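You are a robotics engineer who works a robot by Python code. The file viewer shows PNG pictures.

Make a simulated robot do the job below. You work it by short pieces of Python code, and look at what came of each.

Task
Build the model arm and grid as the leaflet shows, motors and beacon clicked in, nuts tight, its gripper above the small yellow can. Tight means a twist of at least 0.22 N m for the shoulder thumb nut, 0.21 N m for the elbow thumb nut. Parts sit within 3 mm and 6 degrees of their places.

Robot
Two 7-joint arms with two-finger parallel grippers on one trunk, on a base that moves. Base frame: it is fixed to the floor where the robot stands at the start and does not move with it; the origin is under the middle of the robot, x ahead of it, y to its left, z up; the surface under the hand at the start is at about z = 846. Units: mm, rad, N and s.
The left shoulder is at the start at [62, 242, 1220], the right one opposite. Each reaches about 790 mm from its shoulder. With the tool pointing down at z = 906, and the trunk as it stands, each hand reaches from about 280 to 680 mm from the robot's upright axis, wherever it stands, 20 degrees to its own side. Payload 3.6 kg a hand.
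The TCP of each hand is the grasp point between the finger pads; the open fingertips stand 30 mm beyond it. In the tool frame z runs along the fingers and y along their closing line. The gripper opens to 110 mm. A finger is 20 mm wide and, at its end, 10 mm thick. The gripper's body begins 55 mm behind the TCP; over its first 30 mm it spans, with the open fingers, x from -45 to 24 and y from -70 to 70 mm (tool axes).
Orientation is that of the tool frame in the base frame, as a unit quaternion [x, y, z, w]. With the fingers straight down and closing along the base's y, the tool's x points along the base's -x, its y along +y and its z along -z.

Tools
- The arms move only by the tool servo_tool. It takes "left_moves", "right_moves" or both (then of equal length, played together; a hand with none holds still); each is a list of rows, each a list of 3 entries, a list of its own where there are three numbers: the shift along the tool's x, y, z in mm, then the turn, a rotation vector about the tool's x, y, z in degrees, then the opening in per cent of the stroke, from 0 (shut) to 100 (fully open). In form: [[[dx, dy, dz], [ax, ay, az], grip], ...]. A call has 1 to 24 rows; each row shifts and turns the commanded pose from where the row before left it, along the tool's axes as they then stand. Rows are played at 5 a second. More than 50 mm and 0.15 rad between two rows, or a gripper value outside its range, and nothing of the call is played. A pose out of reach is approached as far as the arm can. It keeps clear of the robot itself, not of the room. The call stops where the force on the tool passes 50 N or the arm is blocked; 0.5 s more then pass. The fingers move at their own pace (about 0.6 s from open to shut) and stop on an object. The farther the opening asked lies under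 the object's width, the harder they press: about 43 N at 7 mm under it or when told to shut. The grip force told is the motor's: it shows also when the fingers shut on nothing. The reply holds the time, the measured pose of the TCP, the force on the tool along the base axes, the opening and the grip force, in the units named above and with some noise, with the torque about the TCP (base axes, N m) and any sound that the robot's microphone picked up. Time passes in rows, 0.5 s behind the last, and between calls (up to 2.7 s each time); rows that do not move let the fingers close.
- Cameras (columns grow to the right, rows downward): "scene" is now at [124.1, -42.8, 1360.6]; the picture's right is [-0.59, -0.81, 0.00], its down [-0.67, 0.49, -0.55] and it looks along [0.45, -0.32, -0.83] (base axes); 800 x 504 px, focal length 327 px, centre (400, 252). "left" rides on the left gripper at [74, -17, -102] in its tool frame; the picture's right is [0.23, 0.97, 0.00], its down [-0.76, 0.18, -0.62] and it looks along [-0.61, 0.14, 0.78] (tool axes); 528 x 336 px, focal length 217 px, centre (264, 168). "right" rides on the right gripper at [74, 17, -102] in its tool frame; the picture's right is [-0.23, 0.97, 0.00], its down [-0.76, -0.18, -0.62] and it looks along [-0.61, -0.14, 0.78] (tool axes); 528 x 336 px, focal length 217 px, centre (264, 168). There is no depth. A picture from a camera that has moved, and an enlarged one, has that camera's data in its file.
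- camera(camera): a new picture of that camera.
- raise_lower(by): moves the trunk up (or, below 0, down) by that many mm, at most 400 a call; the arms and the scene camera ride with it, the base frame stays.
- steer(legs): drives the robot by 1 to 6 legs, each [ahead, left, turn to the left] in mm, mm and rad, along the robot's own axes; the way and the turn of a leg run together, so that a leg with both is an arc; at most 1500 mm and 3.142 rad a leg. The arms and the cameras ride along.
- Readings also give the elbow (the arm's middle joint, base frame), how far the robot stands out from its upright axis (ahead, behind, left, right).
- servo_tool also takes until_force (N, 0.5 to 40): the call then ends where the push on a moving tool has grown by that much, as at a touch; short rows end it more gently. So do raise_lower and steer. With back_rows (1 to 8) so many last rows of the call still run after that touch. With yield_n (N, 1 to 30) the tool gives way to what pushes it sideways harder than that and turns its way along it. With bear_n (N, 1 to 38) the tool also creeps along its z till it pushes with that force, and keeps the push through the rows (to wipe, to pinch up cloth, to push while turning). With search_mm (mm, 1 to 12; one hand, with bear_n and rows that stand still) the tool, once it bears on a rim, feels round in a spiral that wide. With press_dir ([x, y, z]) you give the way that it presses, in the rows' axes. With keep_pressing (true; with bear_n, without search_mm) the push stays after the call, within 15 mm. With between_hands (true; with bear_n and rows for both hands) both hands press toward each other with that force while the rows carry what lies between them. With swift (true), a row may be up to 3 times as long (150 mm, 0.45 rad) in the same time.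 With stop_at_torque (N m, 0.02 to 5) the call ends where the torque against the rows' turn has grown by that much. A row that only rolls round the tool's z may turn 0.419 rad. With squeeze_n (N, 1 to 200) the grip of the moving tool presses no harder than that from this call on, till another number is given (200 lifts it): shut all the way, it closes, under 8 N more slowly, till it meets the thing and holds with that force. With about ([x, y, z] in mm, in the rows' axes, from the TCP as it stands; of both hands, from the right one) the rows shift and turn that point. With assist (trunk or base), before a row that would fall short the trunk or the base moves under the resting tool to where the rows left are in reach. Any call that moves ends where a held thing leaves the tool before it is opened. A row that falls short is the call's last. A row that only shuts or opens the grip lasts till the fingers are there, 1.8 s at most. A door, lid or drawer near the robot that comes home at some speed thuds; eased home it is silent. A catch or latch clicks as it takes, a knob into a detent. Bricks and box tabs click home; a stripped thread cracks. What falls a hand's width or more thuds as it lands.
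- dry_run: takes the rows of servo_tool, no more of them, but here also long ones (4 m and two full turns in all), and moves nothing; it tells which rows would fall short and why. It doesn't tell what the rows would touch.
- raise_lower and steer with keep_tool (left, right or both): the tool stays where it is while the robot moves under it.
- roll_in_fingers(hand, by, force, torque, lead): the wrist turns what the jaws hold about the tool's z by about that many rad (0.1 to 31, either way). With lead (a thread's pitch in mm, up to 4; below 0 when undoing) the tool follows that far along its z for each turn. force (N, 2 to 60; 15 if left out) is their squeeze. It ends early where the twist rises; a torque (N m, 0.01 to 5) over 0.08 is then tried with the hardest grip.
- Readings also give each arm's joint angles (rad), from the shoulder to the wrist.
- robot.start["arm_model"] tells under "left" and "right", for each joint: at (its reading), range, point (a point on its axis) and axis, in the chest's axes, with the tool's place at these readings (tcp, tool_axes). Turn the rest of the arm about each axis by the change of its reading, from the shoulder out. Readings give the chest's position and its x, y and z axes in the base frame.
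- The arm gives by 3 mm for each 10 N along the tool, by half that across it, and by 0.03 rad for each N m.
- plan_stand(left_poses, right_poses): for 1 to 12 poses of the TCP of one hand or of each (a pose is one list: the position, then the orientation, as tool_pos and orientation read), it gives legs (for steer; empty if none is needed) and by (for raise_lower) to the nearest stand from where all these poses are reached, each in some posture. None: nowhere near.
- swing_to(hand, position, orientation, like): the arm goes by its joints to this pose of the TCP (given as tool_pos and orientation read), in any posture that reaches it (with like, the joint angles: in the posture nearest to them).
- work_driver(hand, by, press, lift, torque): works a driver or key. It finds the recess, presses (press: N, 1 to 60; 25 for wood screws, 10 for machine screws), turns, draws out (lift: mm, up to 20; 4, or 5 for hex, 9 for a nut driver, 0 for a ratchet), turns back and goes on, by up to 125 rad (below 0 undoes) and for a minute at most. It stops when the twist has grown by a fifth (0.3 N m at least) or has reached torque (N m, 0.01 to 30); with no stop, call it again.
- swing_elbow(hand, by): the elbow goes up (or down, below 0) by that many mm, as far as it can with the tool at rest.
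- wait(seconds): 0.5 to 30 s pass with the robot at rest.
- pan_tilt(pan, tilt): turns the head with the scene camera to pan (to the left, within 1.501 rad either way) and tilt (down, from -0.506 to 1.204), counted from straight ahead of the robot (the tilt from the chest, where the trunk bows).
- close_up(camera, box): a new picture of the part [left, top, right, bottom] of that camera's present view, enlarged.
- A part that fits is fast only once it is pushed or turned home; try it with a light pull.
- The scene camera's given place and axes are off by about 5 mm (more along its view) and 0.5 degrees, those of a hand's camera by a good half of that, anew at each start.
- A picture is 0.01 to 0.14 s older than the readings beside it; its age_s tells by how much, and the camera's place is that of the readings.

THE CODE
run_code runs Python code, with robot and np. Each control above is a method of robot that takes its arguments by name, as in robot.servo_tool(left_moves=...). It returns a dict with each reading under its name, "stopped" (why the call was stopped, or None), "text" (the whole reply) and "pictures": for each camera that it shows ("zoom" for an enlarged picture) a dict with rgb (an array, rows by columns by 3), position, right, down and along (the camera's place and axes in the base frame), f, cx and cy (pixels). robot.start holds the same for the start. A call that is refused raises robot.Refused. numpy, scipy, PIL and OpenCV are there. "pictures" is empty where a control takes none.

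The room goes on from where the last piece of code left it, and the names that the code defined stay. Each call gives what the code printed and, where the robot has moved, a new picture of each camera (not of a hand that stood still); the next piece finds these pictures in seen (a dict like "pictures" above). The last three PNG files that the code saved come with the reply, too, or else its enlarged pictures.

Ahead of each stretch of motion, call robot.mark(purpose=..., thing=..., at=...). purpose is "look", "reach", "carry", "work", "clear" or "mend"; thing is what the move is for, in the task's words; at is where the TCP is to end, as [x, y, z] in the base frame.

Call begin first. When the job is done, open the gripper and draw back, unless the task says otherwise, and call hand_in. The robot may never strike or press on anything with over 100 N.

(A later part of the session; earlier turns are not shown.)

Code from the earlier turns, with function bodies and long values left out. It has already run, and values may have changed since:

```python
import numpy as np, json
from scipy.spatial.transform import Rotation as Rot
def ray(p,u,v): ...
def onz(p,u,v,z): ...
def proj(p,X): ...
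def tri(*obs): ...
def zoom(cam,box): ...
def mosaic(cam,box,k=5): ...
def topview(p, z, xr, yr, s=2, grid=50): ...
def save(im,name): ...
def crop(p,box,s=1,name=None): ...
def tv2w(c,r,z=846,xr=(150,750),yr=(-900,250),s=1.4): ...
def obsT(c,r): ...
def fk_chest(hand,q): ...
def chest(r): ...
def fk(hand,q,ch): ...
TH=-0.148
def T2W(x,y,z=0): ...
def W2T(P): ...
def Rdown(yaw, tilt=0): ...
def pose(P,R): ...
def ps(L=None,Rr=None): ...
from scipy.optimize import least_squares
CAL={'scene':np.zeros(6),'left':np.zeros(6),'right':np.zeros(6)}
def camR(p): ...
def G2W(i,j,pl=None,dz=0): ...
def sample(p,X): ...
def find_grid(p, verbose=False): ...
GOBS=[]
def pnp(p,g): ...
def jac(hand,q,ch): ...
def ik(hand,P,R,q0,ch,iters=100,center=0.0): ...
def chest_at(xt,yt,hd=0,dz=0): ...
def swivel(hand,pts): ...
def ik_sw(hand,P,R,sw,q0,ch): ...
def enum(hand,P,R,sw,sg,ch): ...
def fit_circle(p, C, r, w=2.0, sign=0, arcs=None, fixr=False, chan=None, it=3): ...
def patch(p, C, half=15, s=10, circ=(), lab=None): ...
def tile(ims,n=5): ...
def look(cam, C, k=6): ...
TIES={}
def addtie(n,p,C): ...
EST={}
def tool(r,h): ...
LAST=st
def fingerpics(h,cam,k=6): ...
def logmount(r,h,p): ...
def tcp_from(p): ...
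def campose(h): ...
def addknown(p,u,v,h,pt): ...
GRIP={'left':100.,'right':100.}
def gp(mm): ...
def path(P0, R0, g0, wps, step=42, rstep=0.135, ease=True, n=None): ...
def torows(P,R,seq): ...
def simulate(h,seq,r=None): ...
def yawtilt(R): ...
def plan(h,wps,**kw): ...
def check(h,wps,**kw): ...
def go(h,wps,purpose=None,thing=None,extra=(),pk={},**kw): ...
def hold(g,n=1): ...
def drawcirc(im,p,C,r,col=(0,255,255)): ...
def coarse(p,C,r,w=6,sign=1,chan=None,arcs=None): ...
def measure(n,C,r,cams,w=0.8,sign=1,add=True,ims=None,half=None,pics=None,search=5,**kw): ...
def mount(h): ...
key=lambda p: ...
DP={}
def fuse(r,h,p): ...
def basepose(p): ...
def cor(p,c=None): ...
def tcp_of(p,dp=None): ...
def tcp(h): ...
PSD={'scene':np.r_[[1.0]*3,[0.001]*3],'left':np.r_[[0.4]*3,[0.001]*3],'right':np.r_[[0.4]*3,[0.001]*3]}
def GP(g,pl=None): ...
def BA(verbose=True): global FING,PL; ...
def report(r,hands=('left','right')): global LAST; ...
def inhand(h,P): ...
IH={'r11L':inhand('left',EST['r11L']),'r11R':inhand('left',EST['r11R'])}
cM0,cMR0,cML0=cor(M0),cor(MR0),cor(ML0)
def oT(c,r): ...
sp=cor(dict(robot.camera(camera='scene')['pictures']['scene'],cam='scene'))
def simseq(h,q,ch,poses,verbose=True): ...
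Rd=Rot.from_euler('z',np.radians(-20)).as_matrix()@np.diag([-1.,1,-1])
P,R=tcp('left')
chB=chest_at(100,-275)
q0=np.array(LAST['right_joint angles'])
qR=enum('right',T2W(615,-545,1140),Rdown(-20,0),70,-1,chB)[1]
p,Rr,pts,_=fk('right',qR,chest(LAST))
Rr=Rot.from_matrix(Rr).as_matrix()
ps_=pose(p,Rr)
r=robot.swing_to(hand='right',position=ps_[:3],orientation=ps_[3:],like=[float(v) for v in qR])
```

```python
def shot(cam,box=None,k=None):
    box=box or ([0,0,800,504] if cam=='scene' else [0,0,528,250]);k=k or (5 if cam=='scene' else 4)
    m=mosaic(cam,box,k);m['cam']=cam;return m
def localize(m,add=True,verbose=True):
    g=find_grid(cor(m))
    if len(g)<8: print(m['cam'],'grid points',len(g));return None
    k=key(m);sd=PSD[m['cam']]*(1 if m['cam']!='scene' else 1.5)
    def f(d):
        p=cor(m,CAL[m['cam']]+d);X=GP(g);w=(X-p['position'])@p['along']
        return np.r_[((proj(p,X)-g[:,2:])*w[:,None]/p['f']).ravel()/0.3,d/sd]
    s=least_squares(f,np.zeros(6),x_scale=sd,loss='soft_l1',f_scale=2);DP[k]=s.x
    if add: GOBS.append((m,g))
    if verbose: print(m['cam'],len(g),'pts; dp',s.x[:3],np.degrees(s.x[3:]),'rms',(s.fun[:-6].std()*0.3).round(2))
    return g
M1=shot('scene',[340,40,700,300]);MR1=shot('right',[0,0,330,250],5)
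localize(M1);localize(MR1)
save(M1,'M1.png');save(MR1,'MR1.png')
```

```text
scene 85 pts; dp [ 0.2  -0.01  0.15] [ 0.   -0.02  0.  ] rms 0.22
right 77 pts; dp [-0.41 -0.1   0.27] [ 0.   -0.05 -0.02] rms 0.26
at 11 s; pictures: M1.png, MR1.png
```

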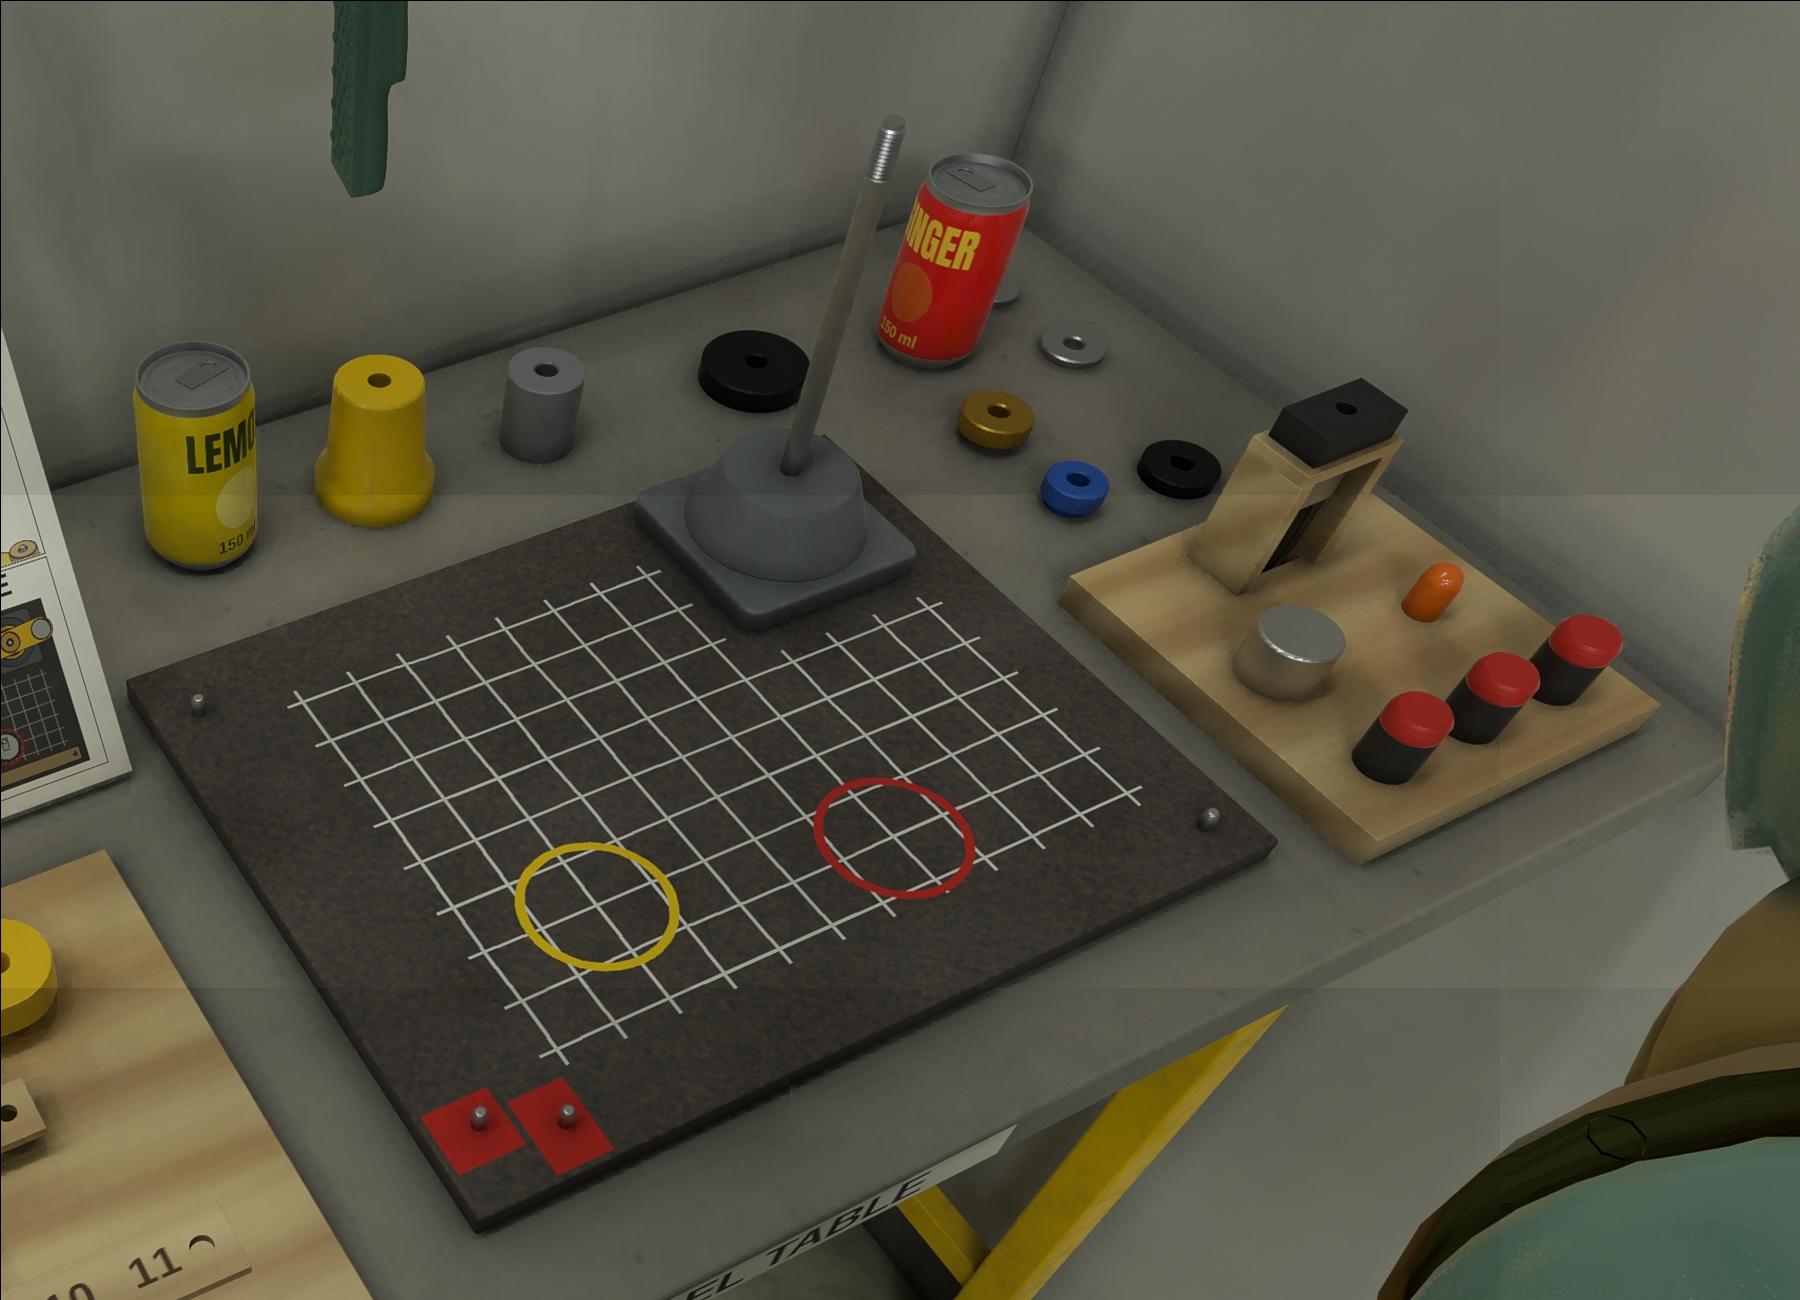

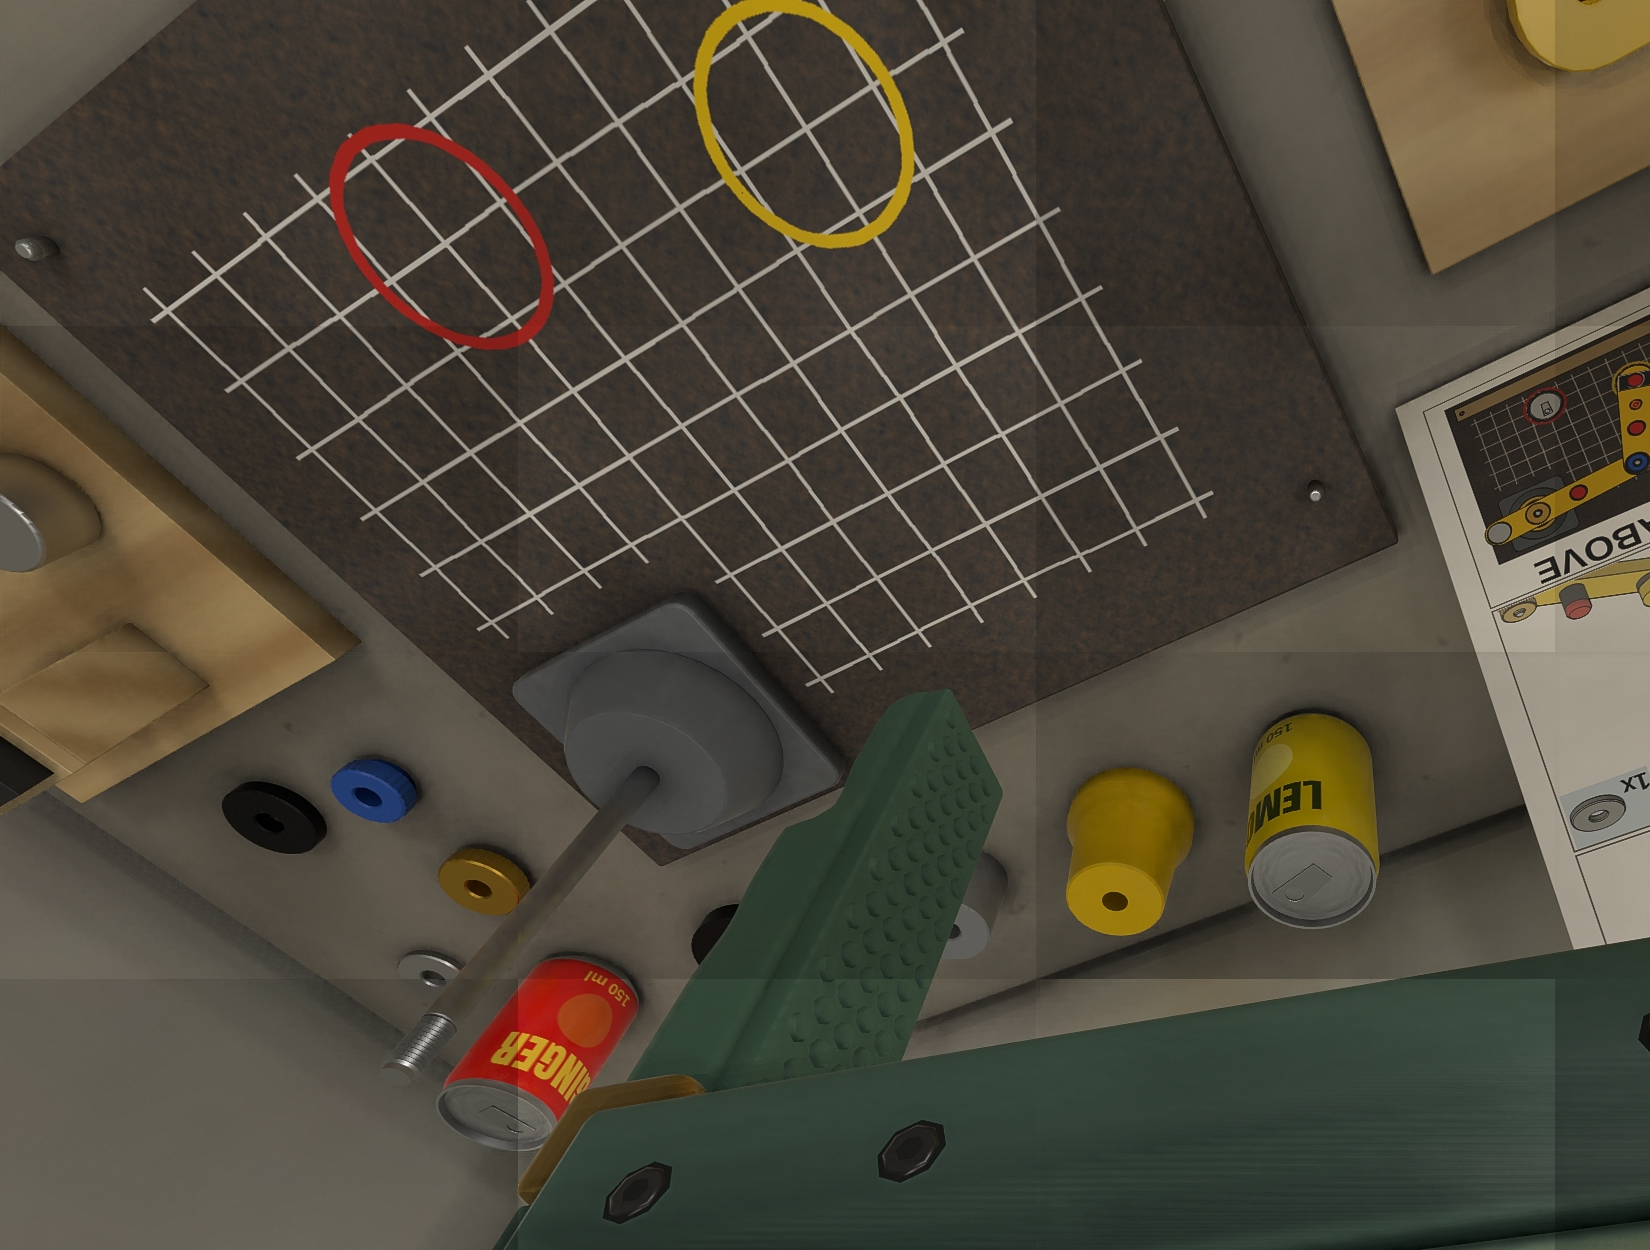

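```python
c1,cr1=cor(M1),cor(MR1)
pts={'postTop':((893,120.5),(397,1076)),'postBase':((791,466),(647,777)),'pinBL':((198,699),(1315.5,495)),'pinFR':((1213,812),(23,248)),'cone':((379,380),(1114.5,901)),'blue':((1078.5,480),(366,797)),'gold':((999,411),(478,888)),'bw1':((1183,463),(269,822)),'w1':((1074,343),(433,978)),'ycan':((194,374),(1311,881)),'rcan':((980,179),(497,1118)),'spacer':((546,370),(950,931))}
for n,(a,b) in pts.items():
    X,res=tri((c1,*a),(cr1,*b));EST[n]=X;print(n,W2T(X),np.round(res,2))
# wall corner: vertical line, and shadow lines at the table
for uv in ((1067,3),(1013,160)):
    o,d=ray(c1,*uv);print('corner bearing',[W2T(o+d*(x-W2T(o)[0])/W2T(d)[0]).round() for x in (780,790,800)])
for uv in ((50,492),(480,350),(880,228),(1035,225),(1290,405),(1722,740)): print('table edge',W2T(onz(c1,*uv,842.5)))
for uv in ((1520,815),(925,1027)): print('table edge r',W2T(onz(cr1,*uv,842.5)))
print('bw big',W2T(onz(c1,756,360,853)))
```

```text
postTop [ 588.21 -507.46 1043.42] [0.01 0.01]
postBase [ 588.03 -507.48  893.77] [0.37 0.37]
pinBL [ 607.43 -223.3   860.12] [0.05 0.05]
pinFR [ 363.32 -560.61  861.58] [0.19 0.19]
cone [ 717.71 -368.99  900.76] [0.11 0.11]
blue [ 556.05 -666.71  854.57] [0.2 0.2]
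gold [ 614.86 -667.16  855.17] [0.13 0.13]
bw1 [ 548.51 -730.04  847.6 ] [0.28 0.28]
w1 [ 652.7  -754.86  844.97] [0.11 0.11]
ycan [ 720.91 -278.03  929.09] [0.08 0.08]
rcan [ 694.16 -689.28  927.18] [0.37 0.37]
spacer [ 717.58 -462.19  877.91] [0.23 0.23]
corner bearing [array([ 780., -810.,  949.]), array([ 790., -822.,  943.]), array([ 800., -834.,  937.])]
corner bearing [array([ 780., -812.,  868.]), array([ 790., -824.,  860.]), array([ 800., -836.,  853.])]
table edge [ 785.33 -226.07  842.5 ]
table edge [ 791.77 -472.98  842.5 ]
table edge [ 790.42 -735.91  842.5 ]
table edge [ 753.21 -817.1   842.5 ]
table edge [ 563.7  -820.99  842.5 ]
table edge [ 303.45 -809.9   842.5 ]
table edge r [ 792.41 -203.45  842.5 ]
table edge r [ 794.28 -547.18  842.5 ]
bw big [ 706.95 -586.51  853.  ]
at 11 s; pictures: none, as the robot has not moved
```

```python
def leg_to(xt,yt,hd=0):
    x,y,h=LAST['robot x, y, heading'];D=T2W(xt,yt)[:2]-[x,y];th=TH+np.radians(hd)-h
    a=h+th/2;k=1/np.sinc(th/2/np.pi)
    return [float(k*(D[0]*np.cos(a)+D[1]*np.sin(a))),float(k*(-D[0]*np.sin(a)+D[1]*np.cos(a))),float(th)]
lg=leg_to(100,-275);print(lg)
robot.mark(purpose='carry',thing='long ruler of the grid',at=[float(v) for v in T2W(420,-135,963)])
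r=robot.steer(legs=[lg]);report(r);print(r['robot x, y, heading'],W2T([*r['robot x, y, heading'][:2],0]))
r=robot.pan_tilt(pan=-0.25,tilt=0.95);report(r,())
```

```text
[82.47442788003322, -281.6434424179312, -0.15]
left T [ 450.28 -237.04  961.99] read-fk [1.67 1.08 1.31] ytr (80.47, -0.19, -0.09) F [0.7, 0.3, 0.3] M [0.04, 0.04, 0.01] w 22.8 43.2
   q [ 1.81  0.32 -1.92  2.08 -2.05  1.48 -0.41] elbow [ 471.   36. 1247.] sw 74
right T [ 613.51 -546.21 1137.92] read-fk [0.6  1.1  1.57] ytr (-20.06, -0.16, -0.13) F [-0.4, 0.4, 1.2] M [-0.01, 0.01, -0.02] w 110.1 0.1
   q [ 2.25  0.76 -2.05  1.58  2.54 -1.82  1.63] elbow [ 377. -715. 1339.] sw 71
t 13.2 out [566.0, 307.0, 377.0, 516.0] chest z 1219.1
[62.7, -283.2, -0.151] [ 103.78 -270.86    0.  ]
t 14.4 out [566.0, 307.0, 378.0, 515.0] chest z 1221.3
at 14 s; pictures: scene, right, left
```

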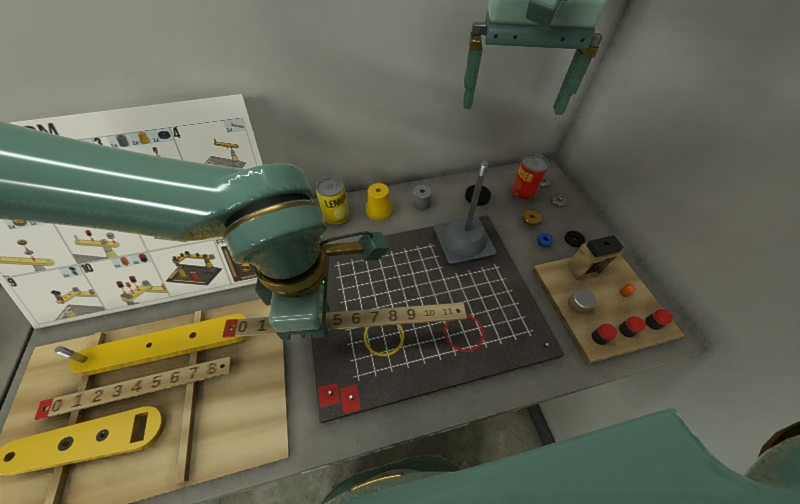

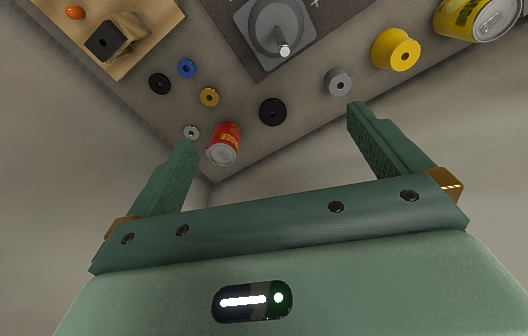

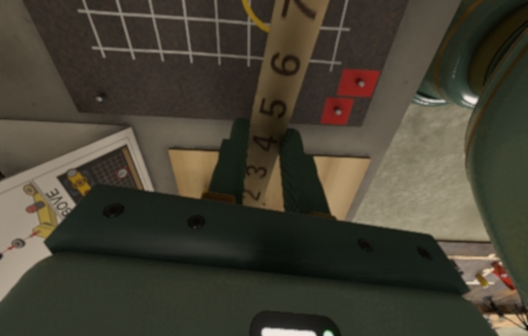

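```python
M2=shot('scene',[0,130,720,504]);ML2=shot('left',[0,0,528,200],4);MR2=shot('right',[40,0,528,200],5)
localize(M2);localize(ML2)
for h in ('left','right'): print(h,W2T(tcp(h)[0]),yawtilt(tcp(h)[1]))
print(LAST['chest position'],LAST['chest axes'])
c2,cl2,cr2=cor(M2),cor(ML2),cor(MR2)
ims=[]
for n in ('pinA','pinB','pinBL','pinFR'):
    for p in (c1,cr1,cMR0,c2,cl2):
        u,v=proj(p,EST[n])
        if 0<u<p['rgb'].shape[1] and 0<v<p['rgb'].shape[0]: ims.append(patch(p,EST[n],10,12,[(EST[n],1.8)],n+' '+p['cam']))
save(tile(ims,6),'t.png');save(MR2,'MR2.png')
```

```text
scene 73 pts; dp [0.51 0.05 0.46] [-0.   -0.04  0.  ] rms 0.24
left 13 pts; dp [0.53 0.21 0.04] [-0.02  0.03  0.04] rms 0.25
left [ 449.52 -235.16  963.14] (80.52, -0.19, -0.09)
right [ 614.57 -544.72 1140.46] (-19.98, -0.07, -0.03)
[105.5, -292.4, 1221.3] [[0.9816, -0.1495, -0.1189], [0.1505, 0.9886, 0.0001], [0.1176, -0.018, 0.9929]]
at 14 s; pictures: t.png
```

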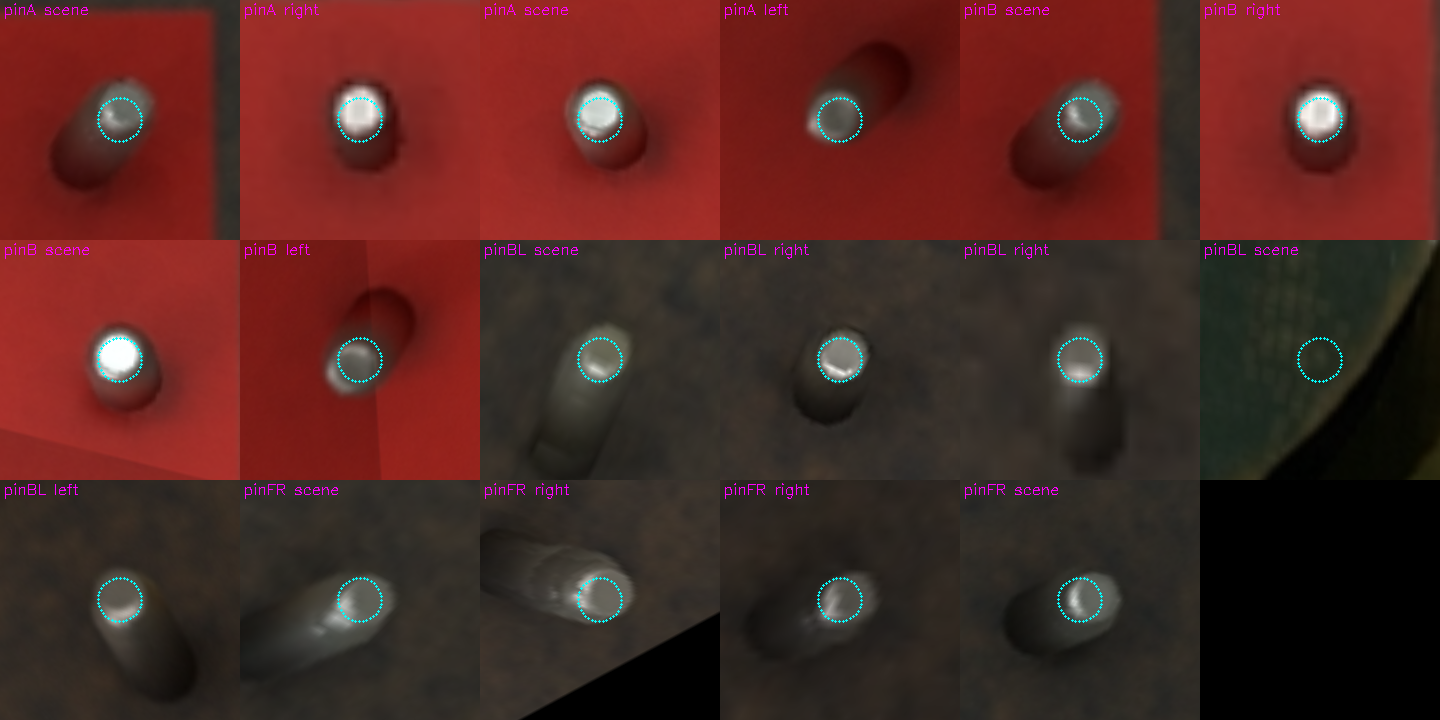

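```python
for n,lst in {'pinA':[(c1,126,112),(cMR0,120,112),(c2,118,112),(cl2,119,121)],'pinB':[(c1,128,110),(cMR0,121,114),(c2,119,116),(cl2,113,124)],'pinBL':[(c1,123,113),(cr1,122,115),(cMR0,120,112),(cl2,120,115)],'pinFR':[(c1,124,115),(cr1,124,117),(cMR0,129,114),(c2,134,116)]}.items():
    for p,c,r_ in lst: addtie(n,p,EST[n]+T2W((120-r_)/12,(120-c)/12))
ims=[]
EST['bwBig']=T2W(707,-586.5,853)
for n,r_,sg,chn in (('postTop',3.9,-1,None),('cone',5.3,1,None),('spacer',5.3,1,None),('gold',5,1,None),('blue',5,1,None)):
    measure(n,EST[n],r_,None,ims=ims,pics=[c1,c2,cr2]+([cr1] if n!='spacer' else []),search=2,sign=sg,chan=chn,add=False)
save(tile(ims,8),'t.png')
BA(1)
for n in ('pinA','pinB','pinBL','pinFR'): print(n,W2T(EST[n]))
print(np.linalg.norm(EST['pinB']-EST['pinFR']),np.linalg.norm(EST['pinA']-EST['pinBL']))
P,R=tcp('left');ims=[]
for n,chn in (('r11L',[1,-1,0]),('r11R',None)):
    C=P+R@IH[n];print('predicted',W2T(C));measure(n,C,3.6,['scene'],add=False,chan=chn,ims=ims,search=3)
save(tile(ims,6),'t2.png')
```

```text
postTop scene [ 590.14 -505.11 1043.42] r 3.94 e 0.2
postTop scene [ 588.15 -508.52 1043.42] r 3.94 e 0.05
postTop right [ 589.14 -509.64 1043.42] r 3.97 e 0.0
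postTop right [ 588.25 -508.31 1043.42] r 3.96 e 0.06
cone scene [ 717.33 -368.87  900.76] r 5.47 e 0.09
cone scene [ 717.55 -369.54  900.76] r 5.49 e 0.05
cone right [ 718.99 -370.68  900.76] r 5.54 e 0.0
cone right [ 718.06 -369.07  900.76] r 5.51 e 0.05
spacer scene [ 717.23 -462.44  877.91] r 5.39 e 0.1
spacer scene [ 716.9  -461.79  877.91] r 5.52 e 0.05
spacer right [ 717.44 -462.15  877.91] r 5.6 e 0.05
gold scene [ 614.41 -666.64  855.17] r 5.16 e 0.16
gold scene [ 614.55 -667.3   855.17] r 5.31 e 0.1
gold right [ 615.68 -668.71  855.17] r 4.96 e 0.22
gold right [ 615.22 -666.65  855.17] r 5.25 e 0.1
blue scene [ 556.06 -666.3   854.57] r 5.24 e 0.1
blue scene [ 556.17 -666.56  854.57] r 5.31 e 0.05
blue right [ 557.99 -667.9   854.57] r 5.58 e 0.1
blue right [ 556.58 -666.25  854.57] r 5.22 e 0.1
scene [ 0.9  -1.2   7.51] [-0.02 -0.03 -0.5 ] +- [0.71 0.73 0.84] [0.05 0.05 0.06]
left [-1.66 -1.33  1.43] [-0.13  0.3   0.04] +- [0.24 0.41 0.51] [0.08 0.06 0.06]
right [-2.26  1.48 -5.37] [-0.15 -0.05  0.15] +- [0.22 0.37 0.52] [0.06 0.06 0.06]
PL [ 346.66 -322.45  851.61] -0.1405 25.392 +- [0.3  0.27 0.67 0.   0.03] fing [-0.13  0.64  0.02]
grid rms 0.24 tie max 0.38 pinFR known max 0.25
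pinA [ 375.1  -225.14  860.55]
pinB [ 362.03 -253.41  859.98]
pinBL [ 608.04 -223.11  860.4 ]
pinFR [ 364.36 -561.34  861.34]
307.9460868594325 232.95154259037704
predicted [ 469.04 -117.61  937.8 ]
r11L scene [ 468.94 -117.81  937.8 ] r 3.71 e 0.0
predicted [ 419.19 -422.78  937.95]
r11R scene [ 419.12 -422.26  937.95] r 3.6 e 0.05
at 14 s; pictures: t.png, t2.png
```

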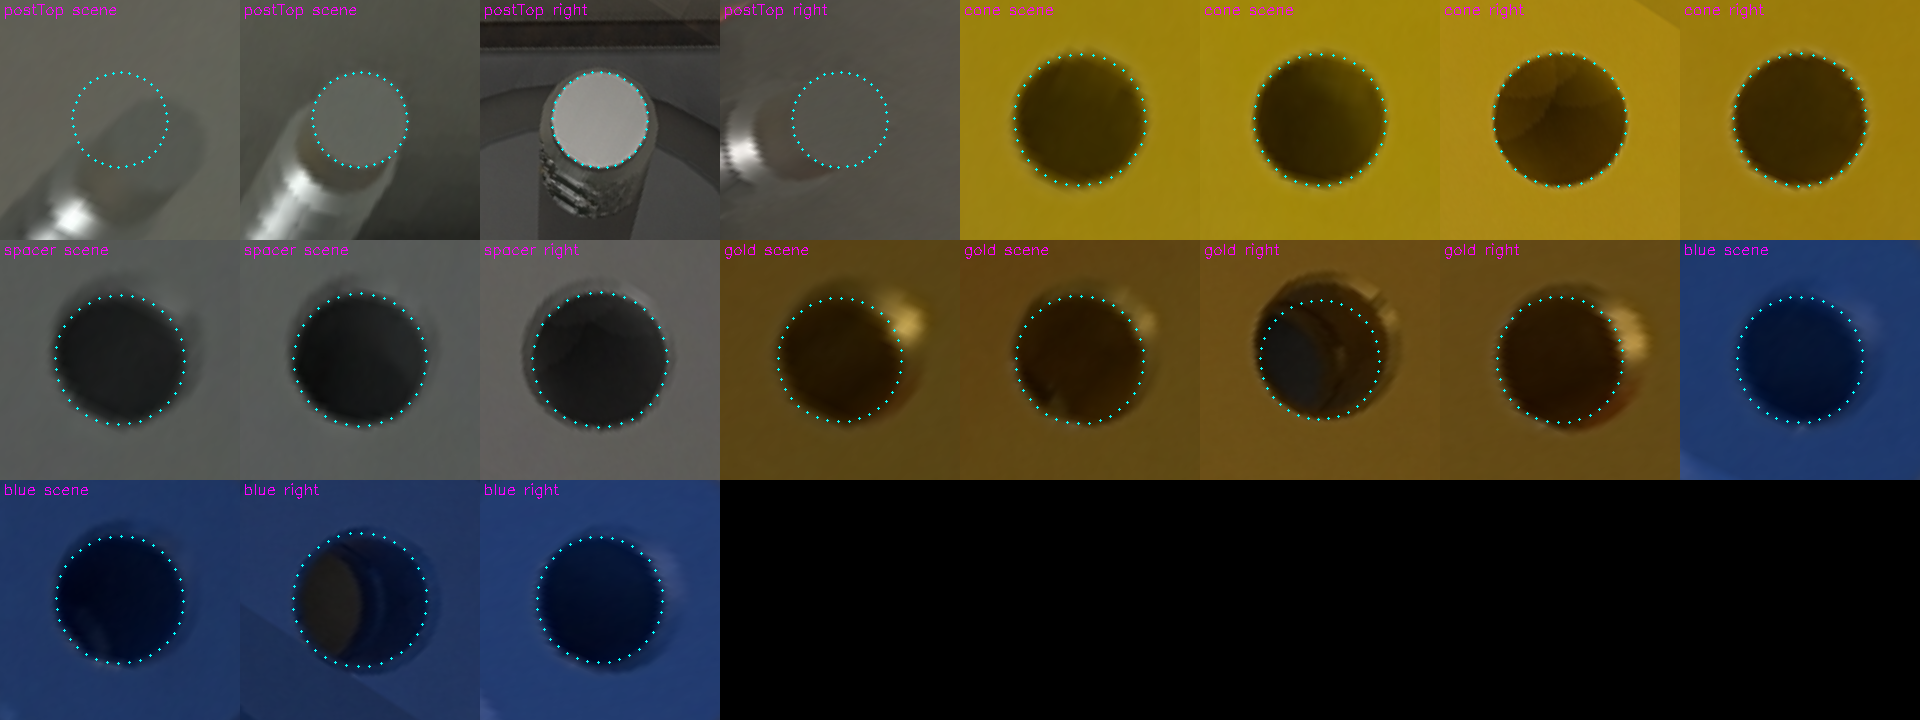

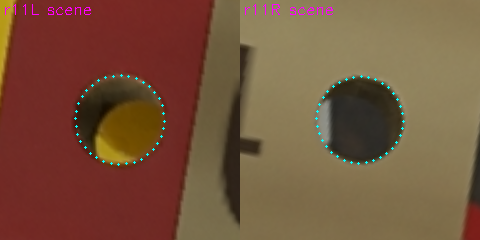

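```python
def minrot(a,b):
    a=a/np.linalg.norm(a);b=b/np.linalg.norm(b);v=np.cross(a,b);s=np.linalg.norm(v)
    return np.eye(3) if s<1e-9 else Rot.from_rotvec(v/s*np.arctan2(s,a@b)).as_matrix()
def pose2(h1,h2,t1,t2,Rn):
    R=minrot(Rn@(h2-h1),t2-t1)@Rn;return (t1+t2)/2-R@(h1+h2)/2,R
def atz(P,z): return np.array([P[0],P[1],z])
c2=cor(M2)
pFR=onz(c2,*TIES['pinFR'][-1][1:],860.4);print(W2T(pFR));pFR=(pFR+atz(EST['pinFR'],860.4))/2;pB=EST['pinB']
Pt,Rt=pose2(IH['r11L'],IH['r11R'],atz(pB,870),atz(pFR,870),Rdown(90));print(W2T(Pt),yawtilt(Rt))
wp=[(Pt+[0,0,45],Rt,None,35),(Pt,Rt)]
check('left',wp)
```

```text
[ 364.57 -562.26  860.4 ]
[ 363.01 -372.12  895.38] (90.26, -0.15, -0.0)
7 rows; every row is in reach | sim end [ 1.58 -0.19 -1.93  1.82 -2.2   1.5   0.06] err 0.0 elbow [ 466. -117. 1177.] sw 82 min elbow y -117
at 14 s; pictures: scene
```

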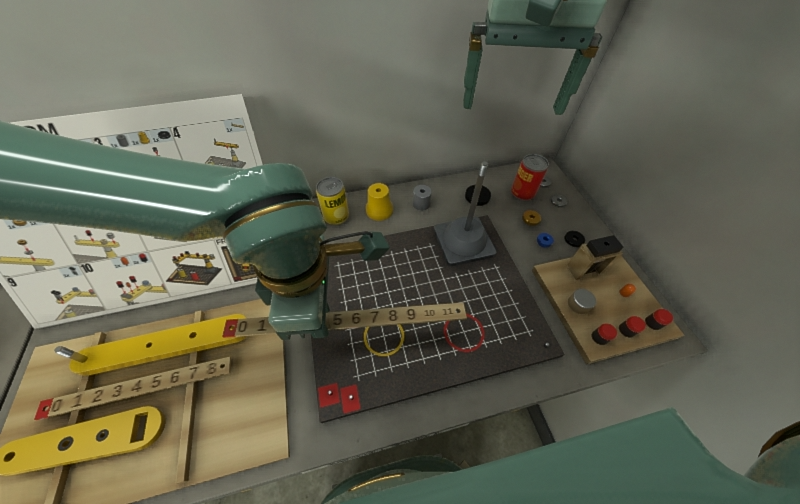

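```python
r=go('left',wp,'carry','long ruler of the grid',pk=dict(step=36))
def relocal(h=None,scene=True):
    if scene:
        b=campose('scene');p=cor(b);uv=proj(p,G2W([0,0,11,11],[0,8,0,8]));l,t=np.maximum(uv.min(0)-12,0).astype(int);r_,b_=np.minimum(uv.max(0)+12,[800,504]).astype(int)
        if key(b) not in DP: localize(shot('scene',[l,t,r_,b_]),add=False)
    if h: return localize(shot(h,[0,0,528,200],4),add=False)
relocal('left')
P,R=tcp('left');print(W2T(P),yawtilt(R));ims=[]
for n,chn,pin in (('r11L',[1,-1,0],pB),('r11R',None,pFR)):
    C=P+R@IH[n];print('predicted',W2T(C),'pin',W2T(pin));measure(n,C,3.6,['scene'],add=False,chan=chn,ims=ims,search=3,half=16)
save(tile(ims,6),'t2.png')
```

```text
left T [ 361.9  -372.63  894.98] read-fk [-0.23  0.05 -0.54] ytr (90.22, -0.14, -0.03) F [-0.6, -0.2, -0.2] M [0.0, 0.01, 0.03] w 22.8 43.4
   q [ 1.59 -0.19 -1.94  1.82 -2.2   1.5   0.06] elbow [ 465. -118. 1180.] sw 81
t 16.2 out [566.0, 307.0, 304.0, 515.0] chest z 1221.3
   off aim [-1.11 -0.5  -0.4 ] [ 0.   -0.03 -0.04]
scene 21 pts; dp [ 0.06 -0.26  0.6 ] [-0.02 -0.01 -0.01] rms 0.23
left 26 pts; dp [-0.25  0.43 -0.57] [-0.04 -0.02 -0.06] rms 0.28
[ 362.18 -372.51  895.74] (90.25, -0.09, -0.08)
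predicted [ 361.26 -253.35  870.49] pin [ 362.03 -253.41  859.98]
r11L scene [ 361.43 -253.41  870.49] r 3.68 e 0.05
predicted [ 363.64 -562.57  870.17] pin [ 364.47 -561.8   860.4 ]
r11R scene [ 363.59 -561.7   870.17] r 3.56 e 0.05
at 16 s; pictures: scene, left, t2.png
```

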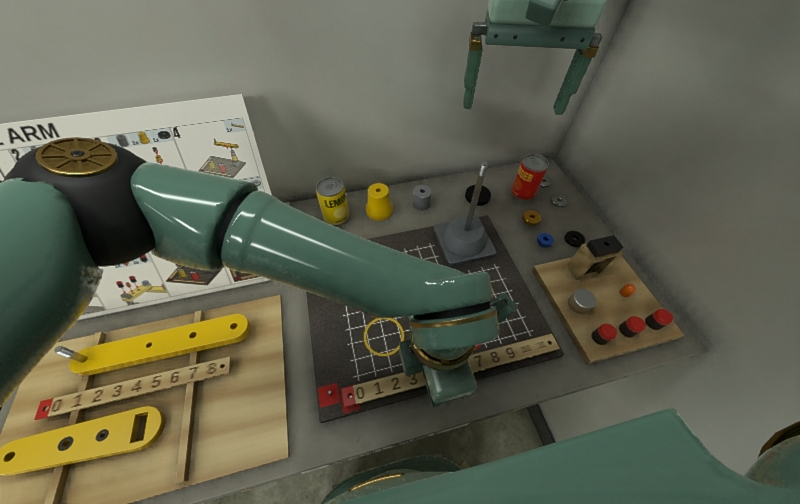

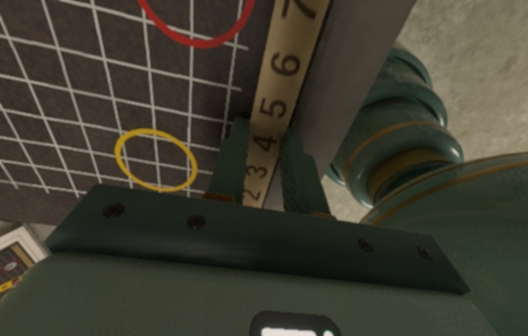

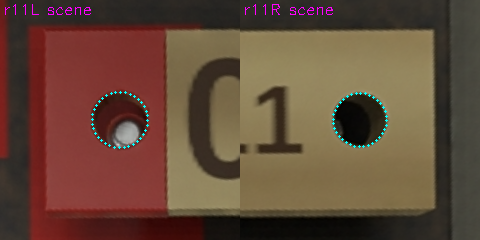

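```python
def rel(h,steps,purpose=None,thing=None,grip=None,**kw):
    # steps: list of (shift in table axes, rotvec in table axes (deg), grip)
    P,R=tcp(h);seq=[];Q,S=P.copy(),R.copy();g=GRIP[h]
    for s in steps:
        d=s[0] if not np.isscalar(s[0]) else s
        Q=Q+T2W(*d)
        if not np.isscalar(s[0]):
            if len(s)>1 and s[1] is not None: S=Rot.from_rotvec(np.radians(T2W(*s[1]))).as_matrix()@S
            if len(s)>2 and s[2] is not None: g=s[2]
        seq.append((Q,S,g))
    if purpose: robot.mark(purpose=purpose,thing=thing,at=[float(v) for v in Q])
    r=robot.servo_tool(**{h+'_moves':torows(P,R,seq)},**kw)
    if not r['stopped']: GRIP[h]=g
    report(r,(h,));print('   moved',W2T(tcp(h)[0]-P))
    return r
r=rel('left',[(0.75,0,-3),(0,0,-4),(0,0,-3),(0,0,-2.5),(0,0,-2)],'carry','long ruler of the grid',until_force=4)
relocal('left');P,R=tcp('left');print(W2T(P),yawtilt(R));ims=[]
for n,chn,pin in (('r11L',[1,-1,0],pB),('r11R',None,pFR)):
    C=P+R@IH[n];print('predicted',W2T(C),'pin',W2T(pin));ims.append(look('scene',C)['rgb'])
save(tile(ims,2),'t2.png')
```

```text
STOPPED: stopped in row 5 (left hand): the force on the tool changed by as much as was asked; the commanded pose now lies on the row's line, as far along as the tool got
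   stopped in row 5 (left hand) : the force on the tool changed by as much as was asked; the commanded pose now lies on the row's line, as far along as the tool got
left T [ 363.5  -372.64  882.22] read-fk [-0.88  1.36 -1.28] ytr (90.24, -0.09, -0.01) F [-0.8, 1.5, 2.2] M [0.1, 0.02, 0.02] w 22.8 42.6
   q [ 1.56 -0.2  -1.96  1.8  -2.21  1.48  0.06] elbow [ 464. -122. 1171.] sw 81
t 18.0 out [566.0, 307.0, 304.0, 515.0] chest z 1221.3
   moved [  1.31  -0.14 -13.52]
scene 27 pts; dp [ 0.25 -0.29  0.29] [-0.02 -0.03  0.  ] rms 0.23
left 18 pts; dp [ 0.05 -0.   -0.48] [-0.01  0.02 -0.07] rms 0.29
[ 363.48 -372.94  882.61] (90.3, -0.08, -0.04)
predicted [ 362.43 -253.78  857.39] pin [ 362.03 -253.41  859.98]
predicted [ 365.1  -562.99  856.97] pin [ 364.47 -561.8   860.4 ]
at 18 s; pictures: scene, left, t2.png
```

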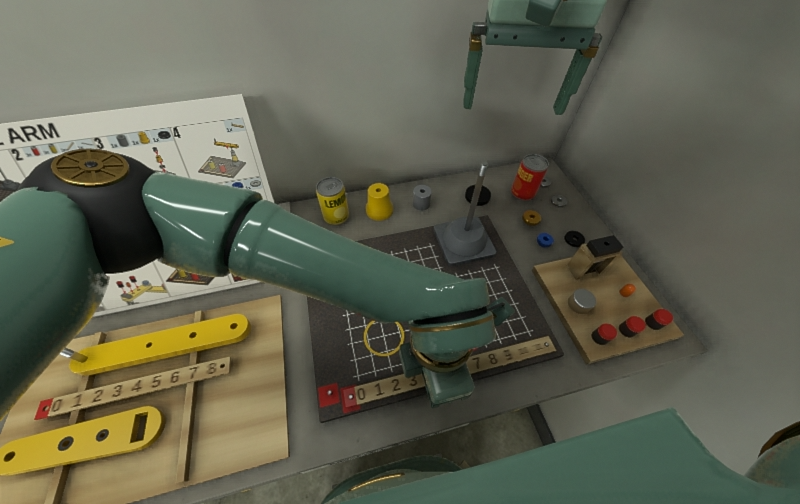

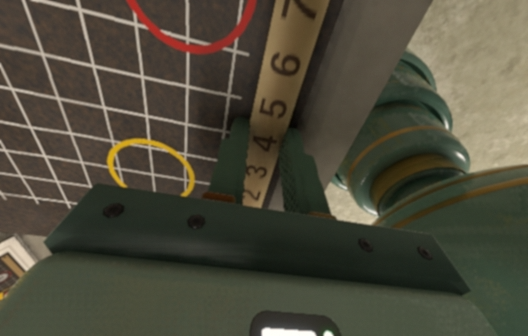

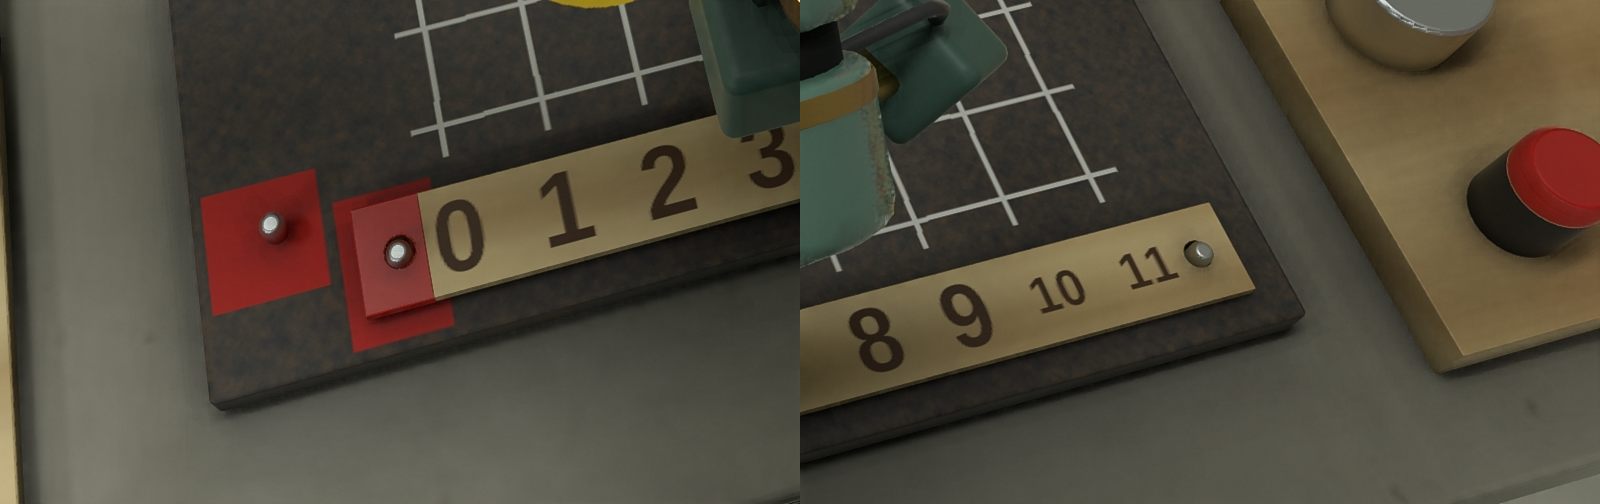

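```python
X,res=tri((sp,317,28),(cor(campose('scene')),242,95));print('leaflet top right',W2T(X),res,'bottom right',W2T(onz(sp,366,197,846)))
P,R=tcp('left')
robot.mark(purpose='clear',thing='long ruler of the grid',at=[float(v) for v in P+[0,0,60]])
a,b=EST['r8L'],EST['r8R'];u8=(a-b)/np.linalg.norm(a-b);G8=b+63*u8
yaw8=90+np.degrees(np.arctan2(-W2T(u8)[0],W2T(u8)[1]));print(W2T(G8),yaw8)
D=T2W(122-103.8,-182+270.9)
seq=path(P,R,gp(34),[(P+[0,0,85],None,None,45),(atz(G8,965)-D,Rdown(yaw8))])
rows=hold(gp(34))+torows(P,R,seq);print(len(rows))
r=robot.servo_tool(left_moves=rows);GRIP['left']=gp(34);report(r,('left',))
robot.mark(purpose='reach',thing='short ruler of the grid',at=[float(v) for v in atz(G8,965)])
r=robot.steer(legs=[leg_to(122,-182)]);report(r);print(r['robot x, y, heading'],W2T([*r['robot x, y, heading'][:2],0]))
```

```text
leaflet top right [ 745.3  -184.73 1104.34] [np.float64(0.3555086423117974), np.float64(0.3555086423118514)] bottom right [ 588.23 -182.05  846.  ]
[449.64 -11.95 861.46] 90.45331323748043
11
left T [ 431.19 -101.55  963.91] read-fk [-0.44 -0.03  0.2 ] ytr (90.19, -0.33, 0.04) F [0.9, 1.5, 0.0] M [0.0, 0.01, 0.03] w 33.6 0.0
   q [ 1.9   0.78 -2.07  2.37 -2.13  1.44 -0.4 ] elbow [ 405.  169. 1252.] sw 73
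t 20.8 out [566.0, 307.0, 516.0, 514.0] chest z 1221.3
left T [449.02 -12.66 963.24] read-fk [ 0.94 -1.21  0.55] ytr (90.29, -0.08, 0.0) F [-0.7, -0.4, 0.1] M [0.02, 0.04, -0.03] w 33.6 0.0
   q [ 1.9   0.78 -2.07  2.37 -2.13  1.44 -0.4 ] elbow [ 422.  256. 1260.] sw 73
right T [ 630.87 -455.91 1139.73] read-fk [-0.45 -1.71  0.36] ytr (-20.05, -0.03, -0.11) F [-1.0, -0.6, -0.5] M [0.01, -0.03, -0.01] w 110.1 0.1
   q [ 2.26  0.76 -2.05  1.58  2.54 -1.82  1.63] elbow [ 396. -620. 1338.] sw 71
t 22.5 out [566.0, 313.0, 514.0, 515.0] chest z 1220.4
[94.5, -203.3, -0.151] [ 123.45 -187.14    0.  ]
at 22 s; pictures: scene, right, left
```

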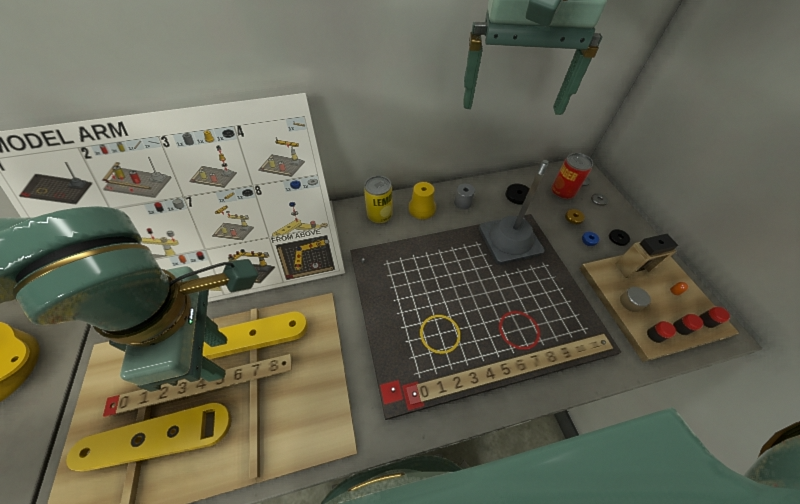

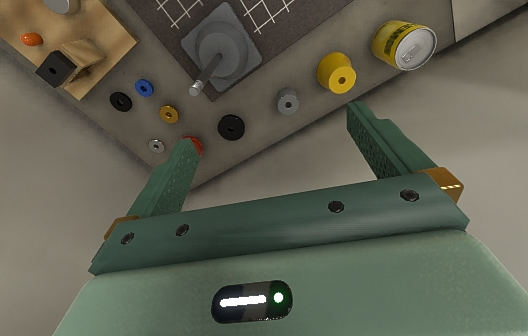

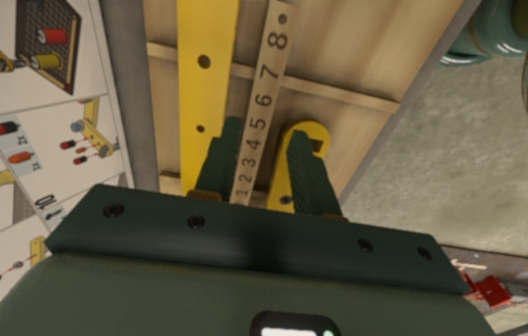

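```python
M3=shot('scene',[40,130,760,490]);localize(M3);MR3=shot('right',[0,0,460,200],5);localize(MR3)
c3,cr3=cor(M3),cor(MR3);ims=[]
for n,r_,chn in (('r8L',3.6,[1,-1,0]),('r8R',3.6,None),('upP',5.5,None),('upC',5.6,None),('upM',4.4,None),('foreP',5.8,None)):
    print(n,W2T(EST[n]));measure(n,EST[n],r_,['scene','left'] if n in('r8R','upP','upM') else ['left'] if False else ['scene'],chan=chn,ims=ims,search=2,add=not(n in('upM',)))
save(tile(ims,6),'t.png')
save(tile([look('scene',pB)['rgb'],look('scene',pFR)['rgb']],2),'t2.png')
```

```text
scene 84 pts; dp [-0.15 -0.13  0.07] [-0.01 -0.02 -0.  ] rms 0.24
right grid points 7
r8L [448.3  157.73 861.44]
r8L scene [448.32 158.18 861.44] r 3.69 e 0.01
r8R [450.14 -74.95 861.47]
r8R scene [450.07 -74.8  861.47] r 3.6 e 0.05
r8R left [449.91 -75.51 861.47] r 3.62 e 0.0
upP [504.83 -33.42 873.1 ]
upP scene [504.74 -33.2  873.1 ] r 5.43 e 0.05
upP left [504.35 -33.94 873.1 ] r 5.46 e 0.05
upC [505.12 -93.45 873.26]
upC scene [505.11 -93.31 873.26] r 5.64 e 0.04
upM [504.38  28.62 873.07]
upM scene [505.41  30.8  873.07] r 4.16 e 0.21
upM left [503.81  27.92 873.07] r 4.42 e 0.05
foreP [391.47 167.19 876.4 ]
foreP scene [391.33 167.93 876.4 ] r 5.98 e 0.14
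at 22 s; pictures: t.png, t2.png
```

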